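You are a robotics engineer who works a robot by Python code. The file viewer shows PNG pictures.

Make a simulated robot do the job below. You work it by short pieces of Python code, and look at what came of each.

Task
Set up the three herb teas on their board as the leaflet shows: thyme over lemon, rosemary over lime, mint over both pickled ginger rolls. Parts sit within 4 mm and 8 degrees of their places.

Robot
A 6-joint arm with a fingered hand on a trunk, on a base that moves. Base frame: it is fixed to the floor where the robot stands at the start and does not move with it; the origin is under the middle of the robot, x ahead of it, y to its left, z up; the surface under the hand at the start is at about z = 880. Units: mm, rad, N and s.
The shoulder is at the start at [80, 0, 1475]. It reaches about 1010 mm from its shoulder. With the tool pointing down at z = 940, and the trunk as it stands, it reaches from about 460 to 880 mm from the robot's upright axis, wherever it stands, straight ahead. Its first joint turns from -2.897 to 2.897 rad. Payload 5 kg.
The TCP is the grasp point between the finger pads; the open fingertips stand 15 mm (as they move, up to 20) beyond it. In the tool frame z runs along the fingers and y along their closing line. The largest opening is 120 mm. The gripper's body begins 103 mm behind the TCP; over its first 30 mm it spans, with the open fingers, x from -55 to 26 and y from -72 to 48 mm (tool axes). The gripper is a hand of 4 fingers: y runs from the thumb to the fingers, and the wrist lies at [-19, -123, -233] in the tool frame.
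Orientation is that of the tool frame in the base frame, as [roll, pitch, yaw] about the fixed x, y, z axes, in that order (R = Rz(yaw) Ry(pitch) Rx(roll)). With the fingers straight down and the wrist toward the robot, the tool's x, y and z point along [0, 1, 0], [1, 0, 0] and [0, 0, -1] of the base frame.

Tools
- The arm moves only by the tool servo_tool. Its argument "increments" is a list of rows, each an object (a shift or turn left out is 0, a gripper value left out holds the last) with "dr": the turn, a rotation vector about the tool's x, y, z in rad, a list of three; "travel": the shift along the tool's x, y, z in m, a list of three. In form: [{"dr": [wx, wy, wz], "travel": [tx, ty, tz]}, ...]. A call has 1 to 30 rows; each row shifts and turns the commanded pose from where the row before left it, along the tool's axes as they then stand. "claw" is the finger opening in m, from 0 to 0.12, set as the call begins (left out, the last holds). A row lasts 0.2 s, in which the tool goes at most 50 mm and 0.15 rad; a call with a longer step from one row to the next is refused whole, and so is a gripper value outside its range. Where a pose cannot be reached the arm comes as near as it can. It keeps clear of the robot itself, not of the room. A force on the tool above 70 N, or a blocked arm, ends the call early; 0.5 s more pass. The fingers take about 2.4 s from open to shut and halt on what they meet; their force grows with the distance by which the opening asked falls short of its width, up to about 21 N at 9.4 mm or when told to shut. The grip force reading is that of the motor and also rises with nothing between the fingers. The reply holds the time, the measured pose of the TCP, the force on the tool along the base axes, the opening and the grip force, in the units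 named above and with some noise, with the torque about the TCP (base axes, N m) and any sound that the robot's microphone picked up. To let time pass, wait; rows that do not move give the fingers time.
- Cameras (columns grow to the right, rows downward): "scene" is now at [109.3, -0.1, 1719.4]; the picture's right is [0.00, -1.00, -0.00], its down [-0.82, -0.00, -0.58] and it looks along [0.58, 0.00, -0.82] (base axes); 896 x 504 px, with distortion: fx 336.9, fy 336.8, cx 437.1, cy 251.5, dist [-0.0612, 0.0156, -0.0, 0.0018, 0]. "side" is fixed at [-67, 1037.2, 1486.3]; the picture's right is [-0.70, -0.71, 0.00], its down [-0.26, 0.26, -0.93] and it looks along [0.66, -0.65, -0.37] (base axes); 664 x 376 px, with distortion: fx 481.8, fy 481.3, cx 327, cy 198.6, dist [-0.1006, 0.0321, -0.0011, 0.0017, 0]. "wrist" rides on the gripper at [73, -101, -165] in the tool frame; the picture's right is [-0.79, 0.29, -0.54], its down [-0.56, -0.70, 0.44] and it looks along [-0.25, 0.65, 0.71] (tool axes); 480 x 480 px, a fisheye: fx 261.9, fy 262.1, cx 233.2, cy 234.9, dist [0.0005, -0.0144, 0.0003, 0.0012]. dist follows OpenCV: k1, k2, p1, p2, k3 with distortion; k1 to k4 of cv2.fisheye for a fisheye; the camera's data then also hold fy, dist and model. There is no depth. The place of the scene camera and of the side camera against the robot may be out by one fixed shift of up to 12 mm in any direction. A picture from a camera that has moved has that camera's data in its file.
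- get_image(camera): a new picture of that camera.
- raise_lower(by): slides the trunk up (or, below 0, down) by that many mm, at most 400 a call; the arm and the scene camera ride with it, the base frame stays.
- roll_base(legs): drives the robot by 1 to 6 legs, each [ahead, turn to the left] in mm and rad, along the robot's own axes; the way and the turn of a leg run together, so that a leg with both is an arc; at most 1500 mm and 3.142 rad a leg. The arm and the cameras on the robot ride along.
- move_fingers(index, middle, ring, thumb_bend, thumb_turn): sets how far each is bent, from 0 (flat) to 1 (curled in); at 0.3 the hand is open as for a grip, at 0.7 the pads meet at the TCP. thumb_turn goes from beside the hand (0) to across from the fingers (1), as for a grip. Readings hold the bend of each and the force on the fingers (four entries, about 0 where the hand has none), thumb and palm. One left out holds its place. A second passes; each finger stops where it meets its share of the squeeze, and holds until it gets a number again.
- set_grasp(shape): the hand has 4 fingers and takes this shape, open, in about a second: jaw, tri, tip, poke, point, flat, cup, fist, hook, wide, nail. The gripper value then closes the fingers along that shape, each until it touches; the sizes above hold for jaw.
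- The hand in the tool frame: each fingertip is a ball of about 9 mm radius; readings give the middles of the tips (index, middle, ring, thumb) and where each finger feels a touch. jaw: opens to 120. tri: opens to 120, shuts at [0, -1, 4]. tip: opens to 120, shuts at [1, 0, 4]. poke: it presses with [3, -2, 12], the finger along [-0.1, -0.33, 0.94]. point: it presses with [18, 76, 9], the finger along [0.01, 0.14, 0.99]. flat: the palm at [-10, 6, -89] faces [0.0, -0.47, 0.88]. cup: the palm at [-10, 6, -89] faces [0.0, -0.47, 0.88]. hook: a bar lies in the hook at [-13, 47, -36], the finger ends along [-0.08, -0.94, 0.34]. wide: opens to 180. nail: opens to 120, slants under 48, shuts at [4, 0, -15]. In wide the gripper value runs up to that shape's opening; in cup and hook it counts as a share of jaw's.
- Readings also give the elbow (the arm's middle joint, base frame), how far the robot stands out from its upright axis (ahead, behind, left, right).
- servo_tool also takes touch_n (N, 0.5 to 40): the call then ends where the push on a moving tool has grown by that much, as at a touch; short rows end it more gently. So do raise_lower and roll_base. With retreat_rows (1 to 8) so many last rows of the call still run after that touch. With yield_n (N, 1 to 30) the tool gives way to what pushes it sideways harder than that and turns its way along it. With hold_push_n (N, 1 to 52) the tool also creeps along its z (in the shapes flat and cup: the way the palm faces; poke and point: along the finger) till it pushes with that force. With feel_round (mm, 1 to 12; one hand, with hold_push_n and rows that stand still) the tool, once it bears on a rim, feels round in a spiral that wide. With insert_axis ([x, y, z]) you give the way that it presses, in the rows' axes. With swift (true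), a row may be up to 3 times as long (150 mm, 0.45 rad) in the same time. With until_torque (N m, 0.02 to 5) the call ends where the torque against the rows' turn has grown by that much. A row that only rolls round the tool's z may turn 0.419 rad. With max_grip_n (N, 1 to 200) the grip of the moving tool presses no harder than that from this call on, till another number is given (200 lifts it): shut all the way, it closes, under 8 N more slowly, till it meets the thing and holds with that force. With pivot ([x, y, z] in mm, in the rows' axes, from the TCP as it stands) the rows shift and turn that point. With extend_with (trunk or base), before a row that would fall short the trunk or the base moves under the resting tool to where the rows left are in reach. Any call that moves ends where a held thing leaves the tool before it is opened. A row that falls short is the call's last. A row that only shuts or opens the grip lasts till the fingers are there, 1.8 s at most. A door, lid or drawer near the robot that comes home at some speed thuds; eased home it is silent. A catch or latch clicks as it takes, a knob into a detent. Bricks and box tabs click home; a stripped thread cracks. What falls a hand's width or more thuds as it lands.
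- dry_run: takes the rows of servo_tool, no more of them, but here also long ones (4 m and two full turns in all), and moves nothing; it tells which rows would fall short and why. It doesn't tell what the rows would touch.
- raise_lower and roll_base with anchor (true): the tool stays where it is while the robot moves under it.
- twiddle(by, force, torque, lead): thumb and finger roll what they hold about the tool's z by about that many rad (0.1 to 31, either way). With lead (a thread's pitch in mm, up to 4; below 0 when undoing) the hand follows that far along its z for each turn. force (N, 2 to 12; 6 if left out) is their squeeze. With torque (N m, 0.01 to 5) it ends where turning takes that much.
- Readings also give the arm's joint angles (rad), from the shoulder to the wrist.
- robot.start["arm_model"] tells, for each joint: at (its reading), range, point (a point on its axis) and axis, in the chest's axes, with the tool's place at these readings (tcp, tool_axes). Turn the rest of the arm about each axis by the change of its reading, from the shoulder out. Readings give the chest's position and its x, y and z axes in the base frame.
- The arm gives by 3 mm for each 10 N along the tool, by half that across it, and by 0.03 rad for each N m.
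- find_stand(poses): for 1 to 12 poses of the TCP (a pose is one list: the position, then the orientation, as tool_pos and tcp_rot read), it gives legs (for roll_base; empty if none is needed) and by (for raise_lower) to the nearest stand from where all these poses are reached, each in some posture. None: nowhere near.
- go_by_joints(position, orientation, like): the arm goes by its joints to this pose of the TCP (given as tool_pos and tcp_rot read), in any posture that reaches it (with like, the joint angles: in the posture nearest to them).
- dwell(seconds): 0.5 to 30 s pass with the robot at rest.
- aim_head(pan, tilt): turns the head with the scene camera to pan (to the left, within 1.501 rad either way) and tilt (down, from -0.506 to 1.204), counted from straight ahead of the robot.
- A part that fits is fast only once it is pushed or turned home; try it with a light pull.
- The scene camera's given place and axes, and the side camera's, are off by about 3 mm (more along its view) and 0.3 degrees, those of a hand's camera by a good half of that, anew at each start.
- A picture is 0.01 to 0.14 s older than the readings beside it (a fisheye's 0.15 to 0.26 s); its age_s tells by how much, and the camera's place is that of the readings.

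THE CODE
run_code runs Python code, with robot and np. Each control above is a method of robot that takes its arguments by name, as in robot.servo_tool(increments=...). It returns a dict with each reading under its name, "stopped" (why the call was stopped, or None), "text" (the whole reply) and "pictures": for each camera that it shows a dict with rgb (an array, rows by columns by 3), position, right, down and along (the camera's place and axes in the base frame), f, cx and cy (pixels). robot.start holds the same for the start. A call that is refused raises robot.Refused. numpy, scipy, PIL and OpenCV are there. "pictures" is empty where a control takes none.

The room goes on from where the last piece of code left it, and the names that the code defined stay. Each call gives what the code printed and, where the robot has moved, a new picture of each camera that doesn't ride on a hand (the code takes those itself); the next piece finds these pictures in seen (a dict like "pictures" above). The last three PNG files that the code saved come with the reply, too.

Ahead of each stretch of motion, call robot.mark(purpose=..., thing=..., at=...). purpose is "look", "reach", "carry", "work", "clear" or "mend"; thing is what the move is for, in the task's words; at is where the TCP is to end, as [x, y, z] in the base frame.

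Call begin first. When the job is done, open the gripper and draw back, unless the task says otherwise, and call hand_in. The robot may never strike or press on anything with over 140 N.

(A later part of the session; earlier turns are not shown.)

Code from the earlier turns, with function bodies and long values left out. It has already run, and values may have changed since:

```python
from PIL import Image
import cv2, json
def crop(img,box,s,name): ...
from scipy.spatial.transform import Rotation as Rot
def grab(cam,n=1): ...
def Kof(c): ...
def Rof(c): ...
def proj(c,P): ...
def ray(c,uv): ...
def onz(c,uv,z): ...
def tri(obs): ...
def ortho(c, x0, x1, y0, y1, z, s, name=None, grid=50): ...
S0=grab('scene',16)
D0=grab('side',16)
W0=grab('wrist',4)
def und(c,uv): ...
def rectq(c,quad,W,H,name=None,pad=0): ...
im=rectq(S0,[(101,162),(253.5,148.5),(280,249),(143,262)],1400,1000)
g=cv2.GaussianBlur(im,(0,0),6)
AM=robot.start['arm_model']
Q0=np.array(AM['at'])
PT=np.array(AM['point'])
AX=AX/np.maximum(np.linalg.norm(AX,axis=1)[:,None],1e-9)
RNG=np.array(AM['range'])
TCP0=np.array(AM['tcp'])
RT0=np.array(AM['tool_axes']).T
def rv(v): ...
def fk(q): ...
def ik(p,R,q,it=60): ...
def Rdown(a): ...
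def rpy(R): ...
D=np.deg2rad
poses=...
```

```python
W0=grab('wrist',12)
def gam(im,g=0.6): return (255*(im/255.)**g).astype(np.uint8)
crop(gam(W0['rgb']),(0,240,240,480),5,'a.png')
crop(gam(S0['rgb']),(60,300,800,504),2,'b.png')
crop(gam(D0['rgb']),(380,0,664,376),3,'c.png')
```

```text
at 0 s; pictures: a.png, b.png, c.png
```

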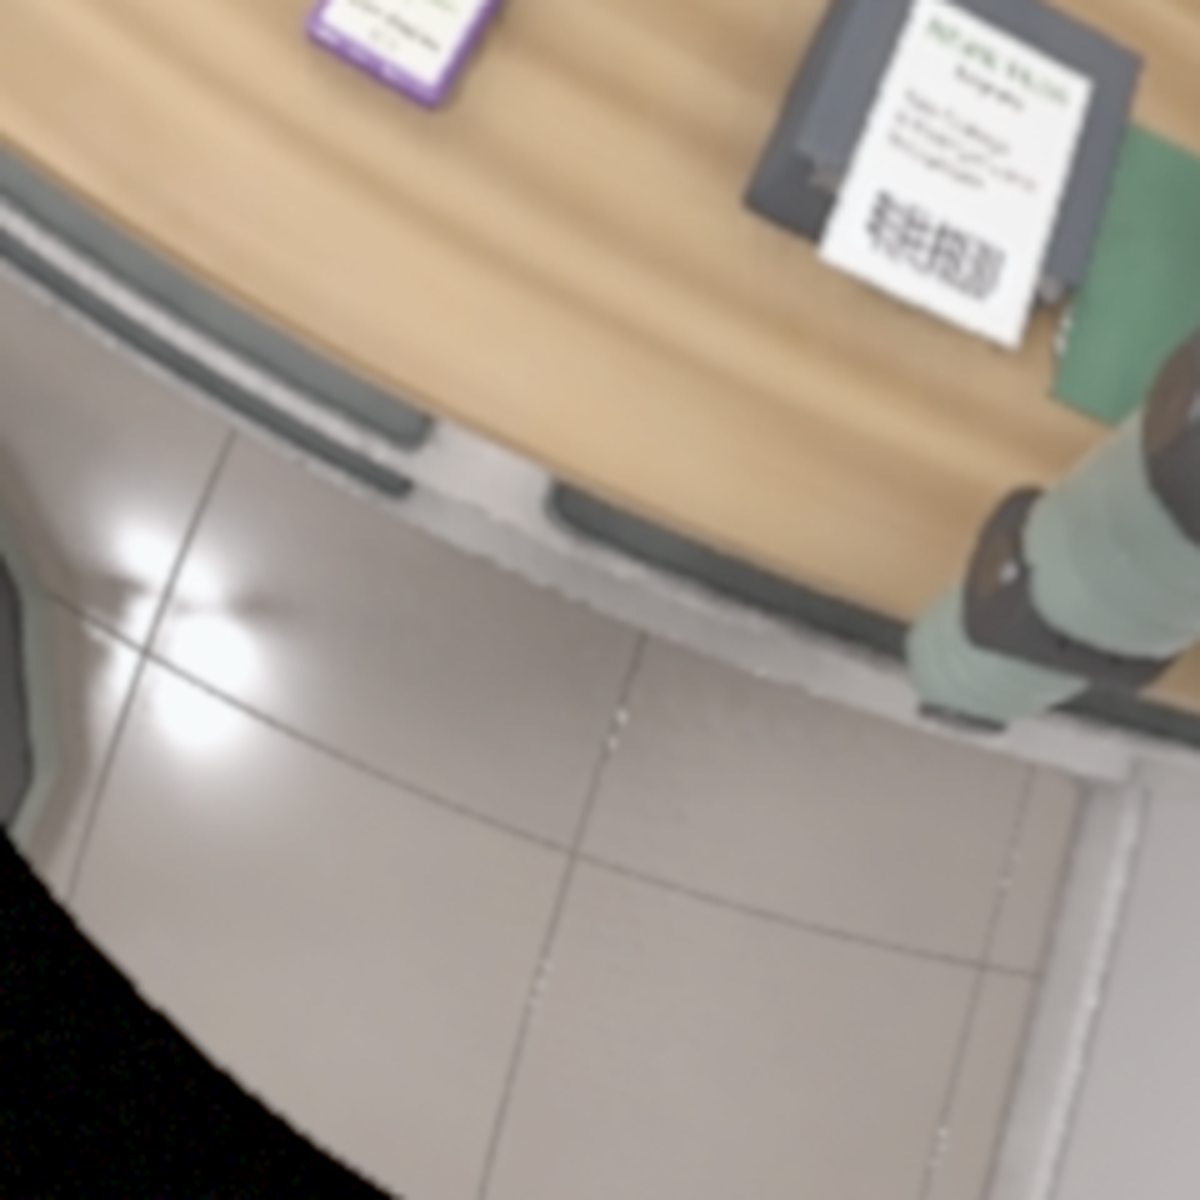

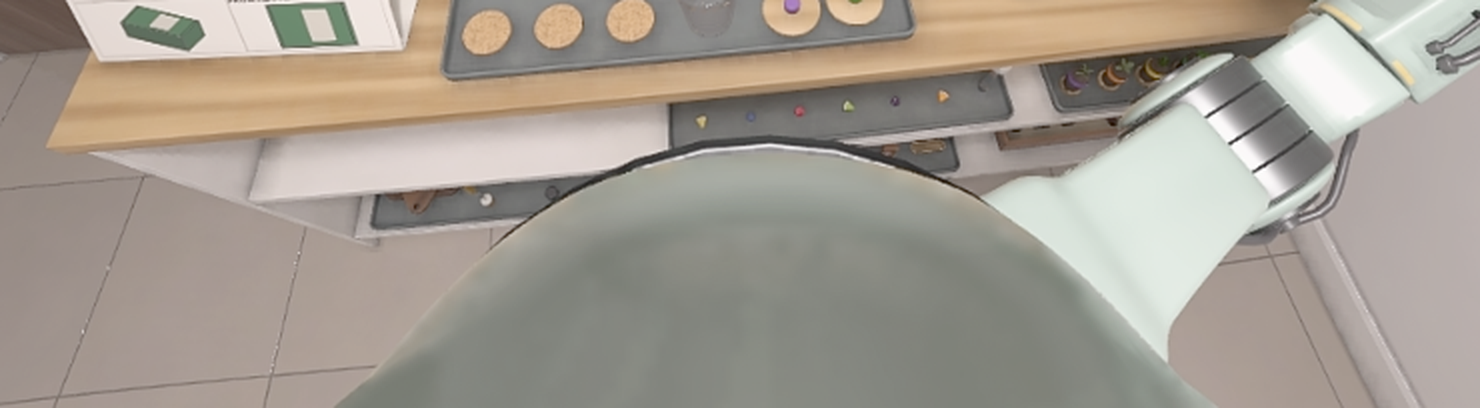

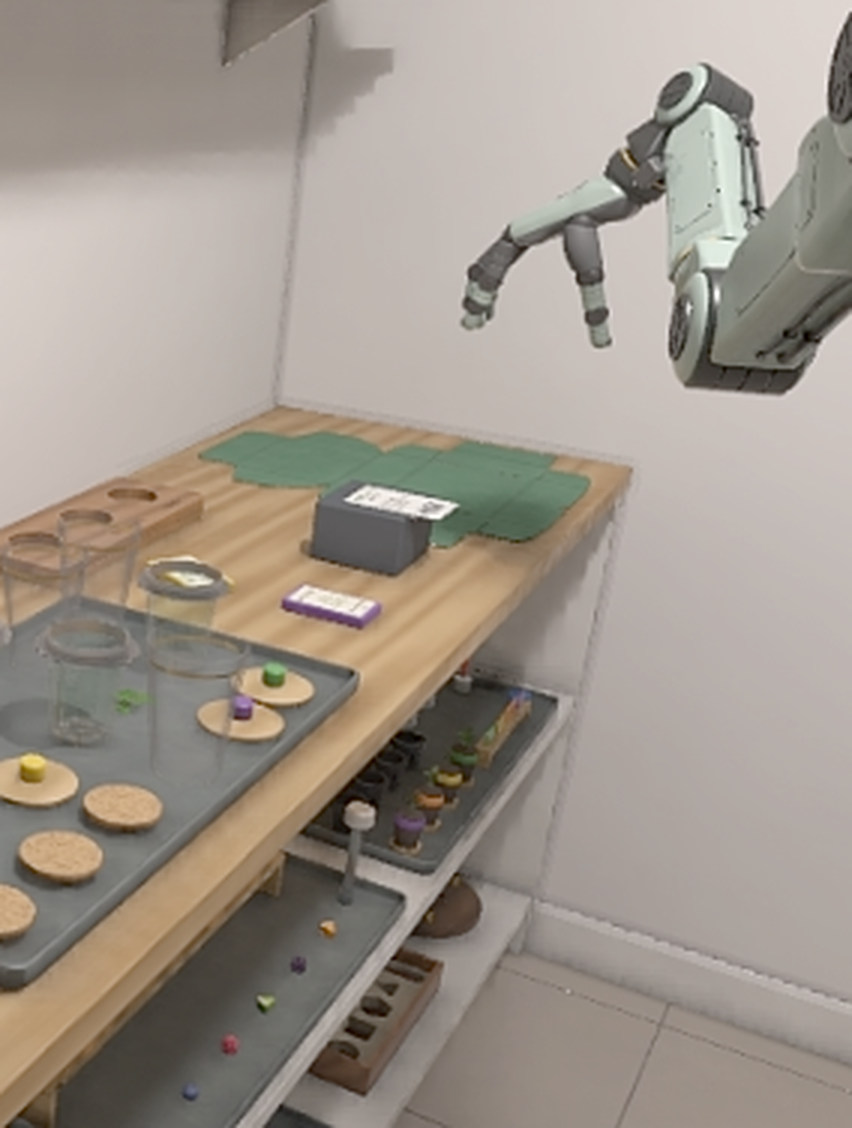

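```python
np.set_printoptions(precision=1,suppress=True,linewidth=160)
print('panel L floor',onz(S0,(247.5,423),0))
print('panel R floor',onz(D0,(555.7,317),0), onz(W0,(225,396),0))
print('counter edge',onz(S0,[(84,374),(300,359),(500,339),(690,319)],880))
print('wall',onz(S0,[(290,194),(480,181),(620,173),(745,165)],880))
for z in (0,100,200,300):
    P=onz(W0,[(0,338),(9,358),(11,396),(3,412)],z);print(z,P[:,:2].round().tolist(),np.hypot(P[:,0],P[:,1]))
print('right wall',onz(W0,[(216,400),(200,475)],0))
ortho(S0,400,860,40,460,888,3,'a.png')
ortho(D0,400,860,40,460,888,3,'b.png')
```

```text
panel L floor [326.8 896.5   0. ]
panel R floor [  561.4 -1254.1     0. ] [  585.5 -1288.6     0. ]
counter edge [[ 314.8  902.1  880. ]
 [ 366.6  347.5  880. ]
 [ 423.5 -161.2  880. ]
 [ 476.1 -690.7  880. ]]
wall [[  945.3   521.9   880. ]
 [ 1009.4  -150.    880. ]
 [ 1059.8  -676.3   880. ]
 [ 1118.5 -1199.    880. ]]
0 [[262.0, -98.0], [209.0, -186.0], [47.0, -274.0], [-59.0, -269.0]] [279.5 279.7 278.2 275.4]
100 [[272.0, -127.0], [223.0, -208.0], [72.0, -290.0], [-25.0, -285.0]] [299.7 304.7 298.7 286. ]
200 [[281.0, -155.0], [237.0, -230.0], [98.0, -305.0], [8.0, -301.0]] [321.4 329.8 320.7 300.9]
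300 [[291.0, -184.0], [250.0, -252.0], [124.0, -321.0], [42.0, -317.0]] [344.4 355.1 343.9 319.4]
right wall [[  543.6 -1241.6     0. ]
 [   69.6 -1309.9     0. ]]
at 0 s; pictures: a.png, b.png
```

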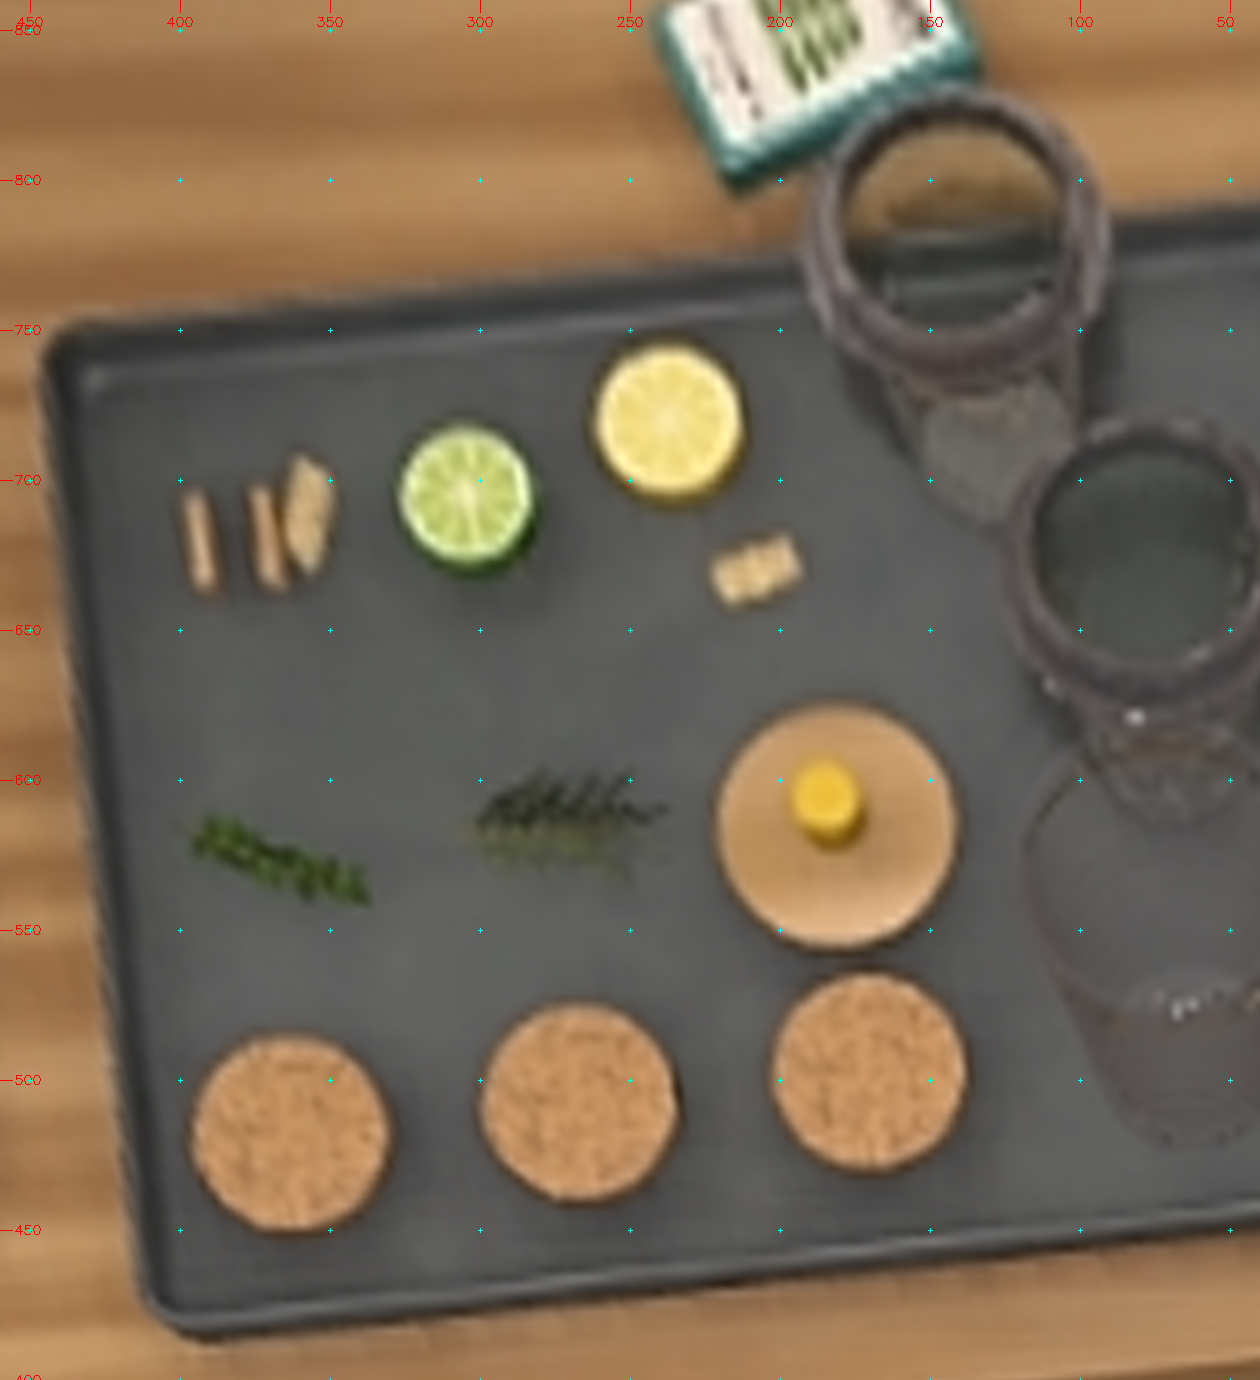

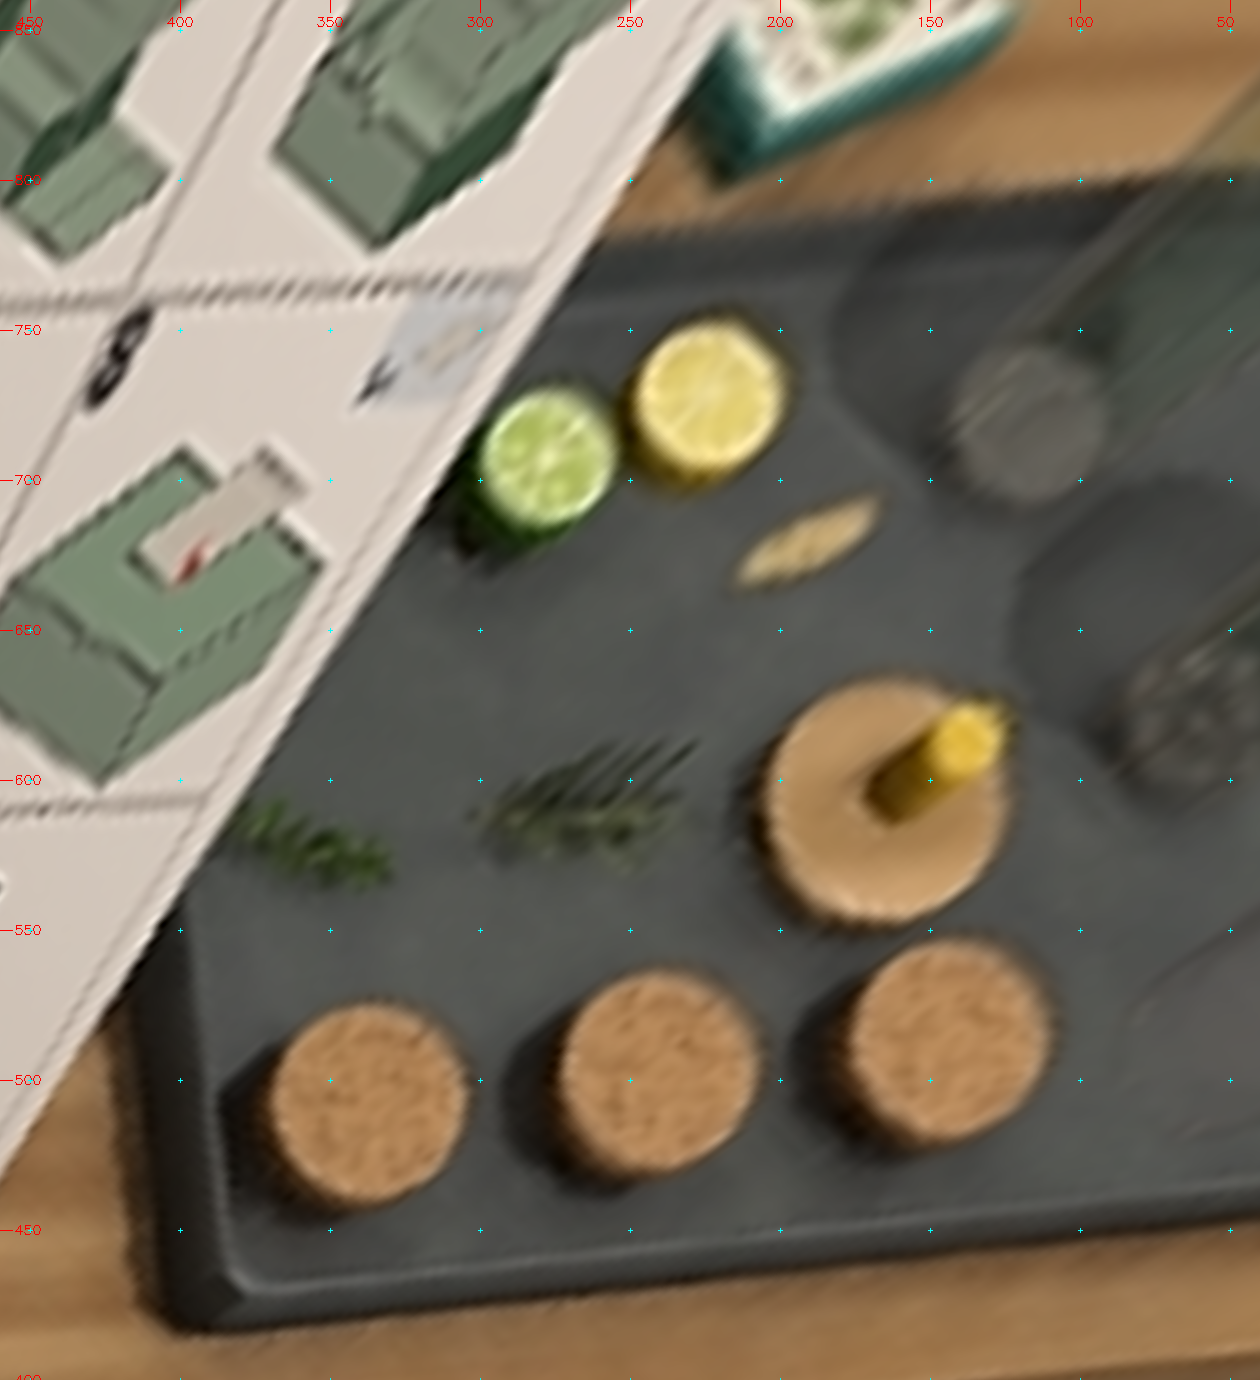

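```python
from scipy.optimize import least_squares
from scipy.ndimage import map_coordinates
def circ(x,y,z,r,n=90,a0=0,a1=2*np.pi):
    a=np.linspace(a0,a1,n,endpoint=False); return np.c_[x+r*np.cos(a),y+r*np.sin(a),np.full(n,z)]
def view(c,box,s,curves=(),name=None,g=1.0,pts=(),ticks=True):
    x0,y0,x1,y1=[int(v) for v in box]
    U,V=np.meshgrid((np.arange(int((x1-x0)*s))+.5)/s+x0-.5,(np.arange(int((y1-y0)*s))+.5)/s+y0-.5)
    im=cv2.remap(c['rgb'],U.astype(np.float32),V.astype(np.float32),cv2.INTER_CUBIC)
    if g!=1: im=gam(im,g)
    cols=[(255,0,0),(0,255,0),(0,160,255),(255,255,0),(255,0,255),(0,255,255)]
    for i,P in enumerate(curves):
        for u in (proj(c,P)-[x0-.5,y0-.5])*s-.5:
            if np.all(np.abs(u)<1e4): cv2.circle(im,(int(round(u[0])),int(round(u[1]))),1,cols[i%6],-1)
    for u in pts:
        u=(np.array(u)-[x0-.5,y0-.5])*s-.5
        cv2.drawMarker(im,(int(round(u[0])),int(round(u[1]))),(255,0,255),cv2.MARKER_CROSS,7,1)
    if ticks:
        st=10 if s>=4 else 20 if s>=2.5 else 50
        for u in range(-(-x0//st)*st,x1,st):
            q=int((u-x0+.5)*s); cv2.line(im,(q,0),(q,6),(255,255,0),1); cv2.putText(im,str(u),(q-12,18),0,0.38,(255,255,0),1)
        for v in range(-(-y0//st)*st,y1,st):
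            q=int((v-y0+.5)*s); cv2.line(im,(0,q),(6,q),(255,255,0),1); cv2.putText(im,str(v),(8,q+4),0,0.38,(255,255,0),1)
    if name: Image.fromarray(im).save(name)
    return im
view(S0,(365,195,515,325),9,name='a.png',g=0.8)
view(D0,(340,160,490,275),9,name='b.png',g=0.8)
view(D0,(310,235,440,320),10,name='c.png',g=0.7)
```

```text
at 0 s; pictures: a.png, b.png, c.png
```

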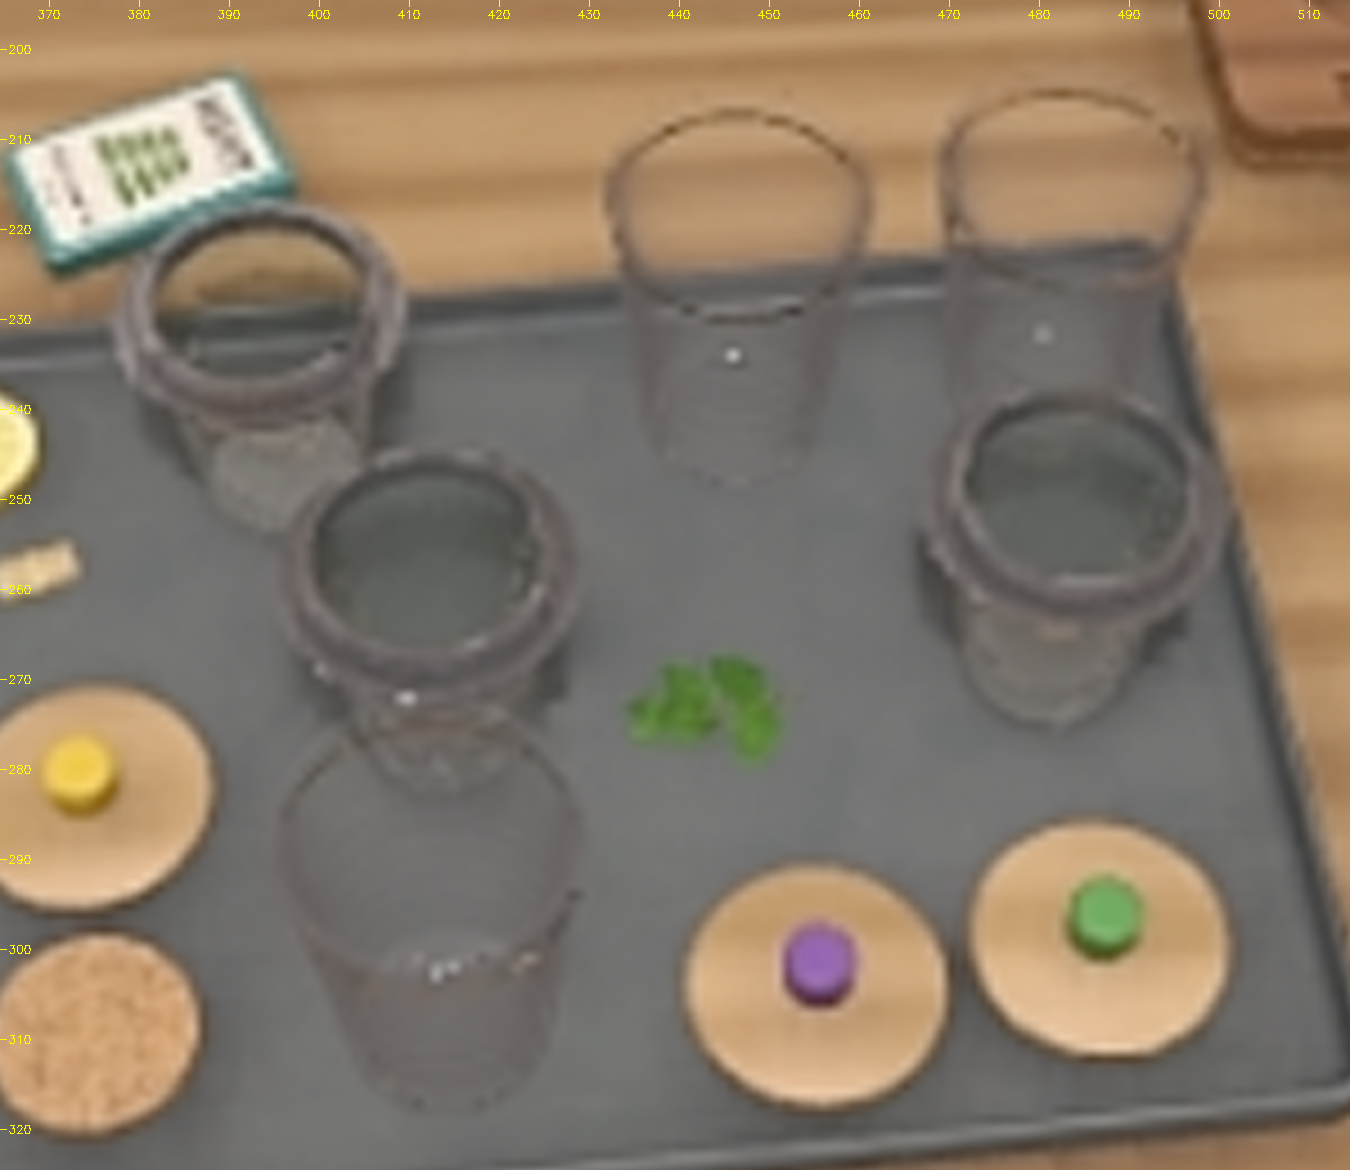

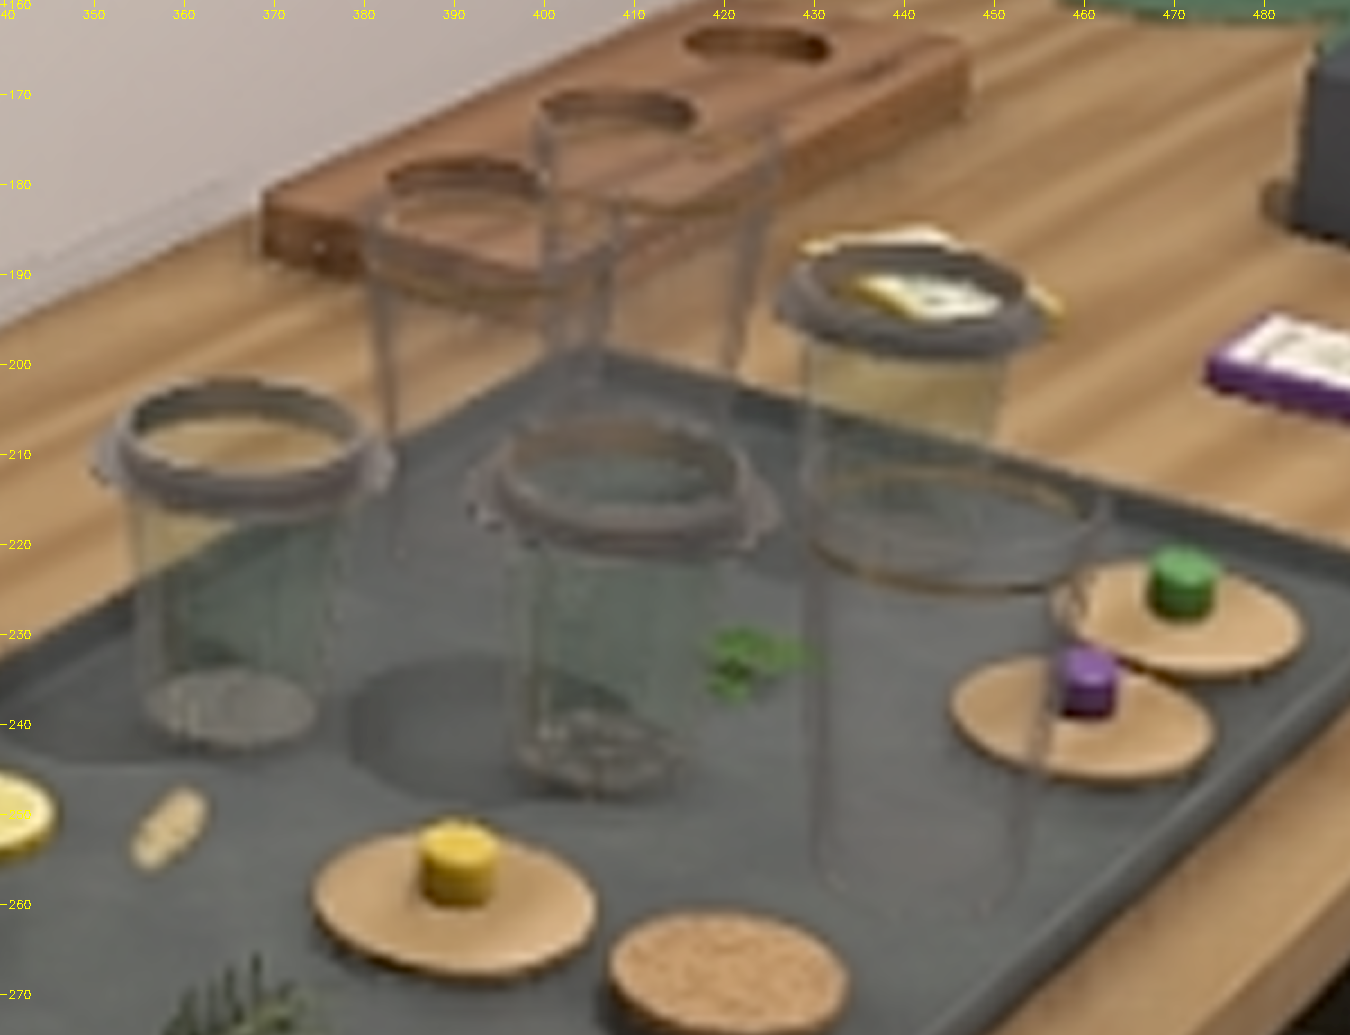

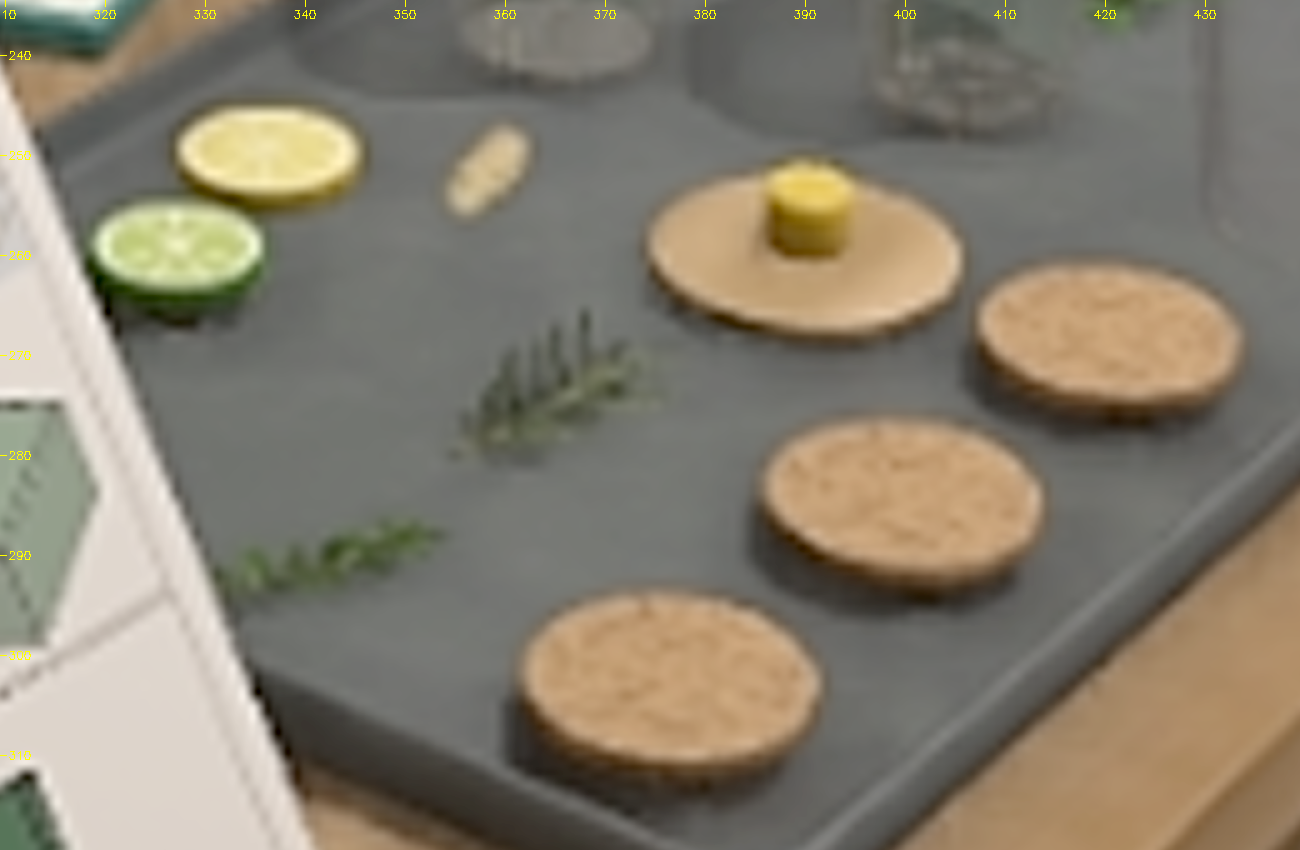

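```python
def pa(x,y): return (365+x/9-.5,195+y/9-.5)
def pb(x,y): return (340+x/9-.5,160+y/9-.5)
def pc(x,y): return (310+x/10-.5,235+y/10-.5)
def so(x,y): return tuple(proj(S0,[860-y/3,460-x/3,888]))
def do(x,y): return tuple(proj(D0,[860-y/3,460-x/3,888]))
obs={'c1':(so(290,1133),do(369,1102)),'c2':(so(580,1100),do(658,1072)),'c3':(so(869,1070),do(949,1040)),
'lidY':(so(837,826),do(886,800)),'knobY':(pa(80,770),pb(459,843)),'knobP':(pa(820,958),pb(1089,665)),'knobG':(pa(1106,912),pb(1185,568)),
'lemon':(so(668,419),do(710,394)),'lime':(so(466,494),do(548,456)),'gingerA':(so(757,570),do(808,541)),
'thyme':(so(280,860),do(310,848)),'mint':(pa(705,705),pb(752,660)),
'inf1top':(pa(258,298),pb(243,428)),'inf2top':(pa(428,557),pb(622,468)),'inf3top':(pa(1077,490),pb(912,285)),
'inf1bot':(pa(288,470),pb(232,708)),'inf2bot':(pa(432,735),pb(600,752)),
'g1top':(pa(428,838),pb(957,528)),'g2top':(pa(740,215),pb(497,243)),'g3top':(pa(1073,187),pb(658,158)),
'g1bot':(pa(445,1030),pb(920,868))}
EST={}
for k,(a,b) in obs.items():
    X,e=tri([(S0,a),(D0,b)]);EST[k]=X;print(k,X,e)
def rad(c,uvs,X): 
    P=onz(c,uvs,X[2]);return np.hypot(*(P[:,:2]-X[:2]).T)
print('glass rim',rad(S0,[pa(606,200),pa(873,200)],EST['g2top']),rad(S0,[pa(277,845),pa(583,835)],EST['g1top']))
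print('glass bot',rad(S0,[pa(345,1030),pa(548,1030)],EST['g1bot']))
print('inf',rad(S0,[pa(280,575),pa(578,565),pa(315,555),pa(530,555)],EST['inf2top']),rad(S0,[pa(213,470),pa(362,470)],EST['inf1bot']))
print('coaster',rad(S0,[so(191,1133),so(389,1133)],EST['c1']),'lid',rad(S0,[so(716,826),so(958,826)],EST['lidY']),'lemon',rad(S0,[so(592,419),so(745,419)],EST['lemon']),'lime',rad(S0,[so(397,494),so(535,494)],EST['lime']))
```

```text
c1 [475.9 356.6 904.5] [1.0, 1.0]
c2 [486.8 261.9 903.8] [0.7, 0.7]
c3 [496.9 167.5 903.7] [0.9, 0.9]
lidY [580.7 179.5 897.6] [1.4, 1.4]
knobY [580.2 178.9 914.9] [2.0, 2.0]
knobP [517.2 -46.9 914.6] [1.7, 1.7]
knobG [ 533.3 -132.5  913.9] [2.1, 2.1]
lemon [715.6 235.5 896.4] [1.2, 1.2]
lime [684.8 299.1 904.7] [1.0, 1.0]
gingerA [664.9 205.8 898.1] [1.4, 1.4]
thyme [570.1 364.1 894.4] [0.3, 0.3]
mint [616.5 -14.  893.9] [1.2, 1.2]
inf1top [708.9 126.5 986. ] [1.8, 1.8]
inf2top [611.9  68.8 985.3] [2.0, 2.0]
inf3top [ 637.7 -123.7  984.4] [2.1, 2.1]
inf1bot [709.9 126.3 892.7] [1.6, 1.6]
inf2bot [607.7  73.4 894.2] [3.7, 3.7]
g1top [506.3  62.2 999.8] [1.4, 1.4]
g2top [732.  -23.9 999.7] [2.1, 2.1]
g3top [ 744.3 -128.8 1000. ] [2.5, 2.5]
g1bot [503.1  64.2 893.3] [1.3, 1.3]
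glass rim [41.5 42.4] [41.1 41.6]
glass bot [29.5 31.1]
inf [43.3 45.  32.7 30.6] [24.9 25.6]
coaster [31.9 32.8] lid [39.4 40.4] lemon [24.6 26. ] lime [22.1 23.1]
at 0 s; pictures: none, as the robot has not moved
```

```python
def poseof(r): return np.array(r['tool_pos'],float),Rot.from_euler('xyz',r['tcp_rot']).as_matrix()
def toolplane(c,r,name,x=4,s=4,yr=(-200,130),zr=(-290,40)):
    p,R=poseof(r)
    Y,Z=np.meshgrid(yr[1]-(np.arange(int((yr[1]-yr[0])*s))+.5)/s,zr[0]+(np.arange(int((zr[1]-zr[0])*s))+.5)/s)
    P=np.stack([np.full_like(Y,x),Y,Z],-1)@R.T+p
    uv=proj(c,P).astype(np.float32); im=cv2.remap(c['rgb'],uv[...,0],uv[...,1],cv2.INTER_CUBIC)
    for y in range(-(-yr[0]//20)*20,yr[1],20):
        cv2.putText(im,str(y),(int((yr[1]-y)*s)-12,12),0,0.4,(255,0,0),1)
        for z in range(-(-zr[0]//20)*20,zr[1],20): cv2.drawMarker(im,(int((yr[1]-y)*s),int((z-zr[0])*s)),(0,120,255),cv2.MARKER_CROSS,5,1)
    for z in range(-(-zr[0]//20)*20,zr[1],20): cv2.putText(im,str(z),(0,int((z-zr[0])*s)+4),0,0.4,(255,0,0),1)
    for t in r['fingertips']: cv2.circle(im,(int((yr[1]-t[1])*s),int((t[2]-zr[0])*s)),int(9*s),(255,0,0),1)
    if name: Image.fromarray(im).save(name)
    return im
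toolplane(D0,robot.start,'a.png',s=3.5)
p,R=poseof(robot.start)
def ball(c,X,r,n=40):
    d=X-np.array(c['position']);d/=np.linalg.norm(d);u=np.cross(d,[0.1,0.2,1]);u/=np.linalg.norm(u);v=np.cross(d,u)
    a=np.linspace(0,2*np.pi,n,endpoint=False);return X+r*(np.outer(np.cos(a),u)+np.outer(np.sin(a),v))
tips=np.array(robot.start['fingertips'])@R.T+p
view(S0,(685,180,830,300),8,[ball(S0,t,9,20) for t in tips],'b.png')
view(W0,(150,150,400,400),4.5,[ball(W0,t,9,30) for t in tips],'c.png')
```

```text
at 0 s; pictures: a.png, b.png, c.png
```

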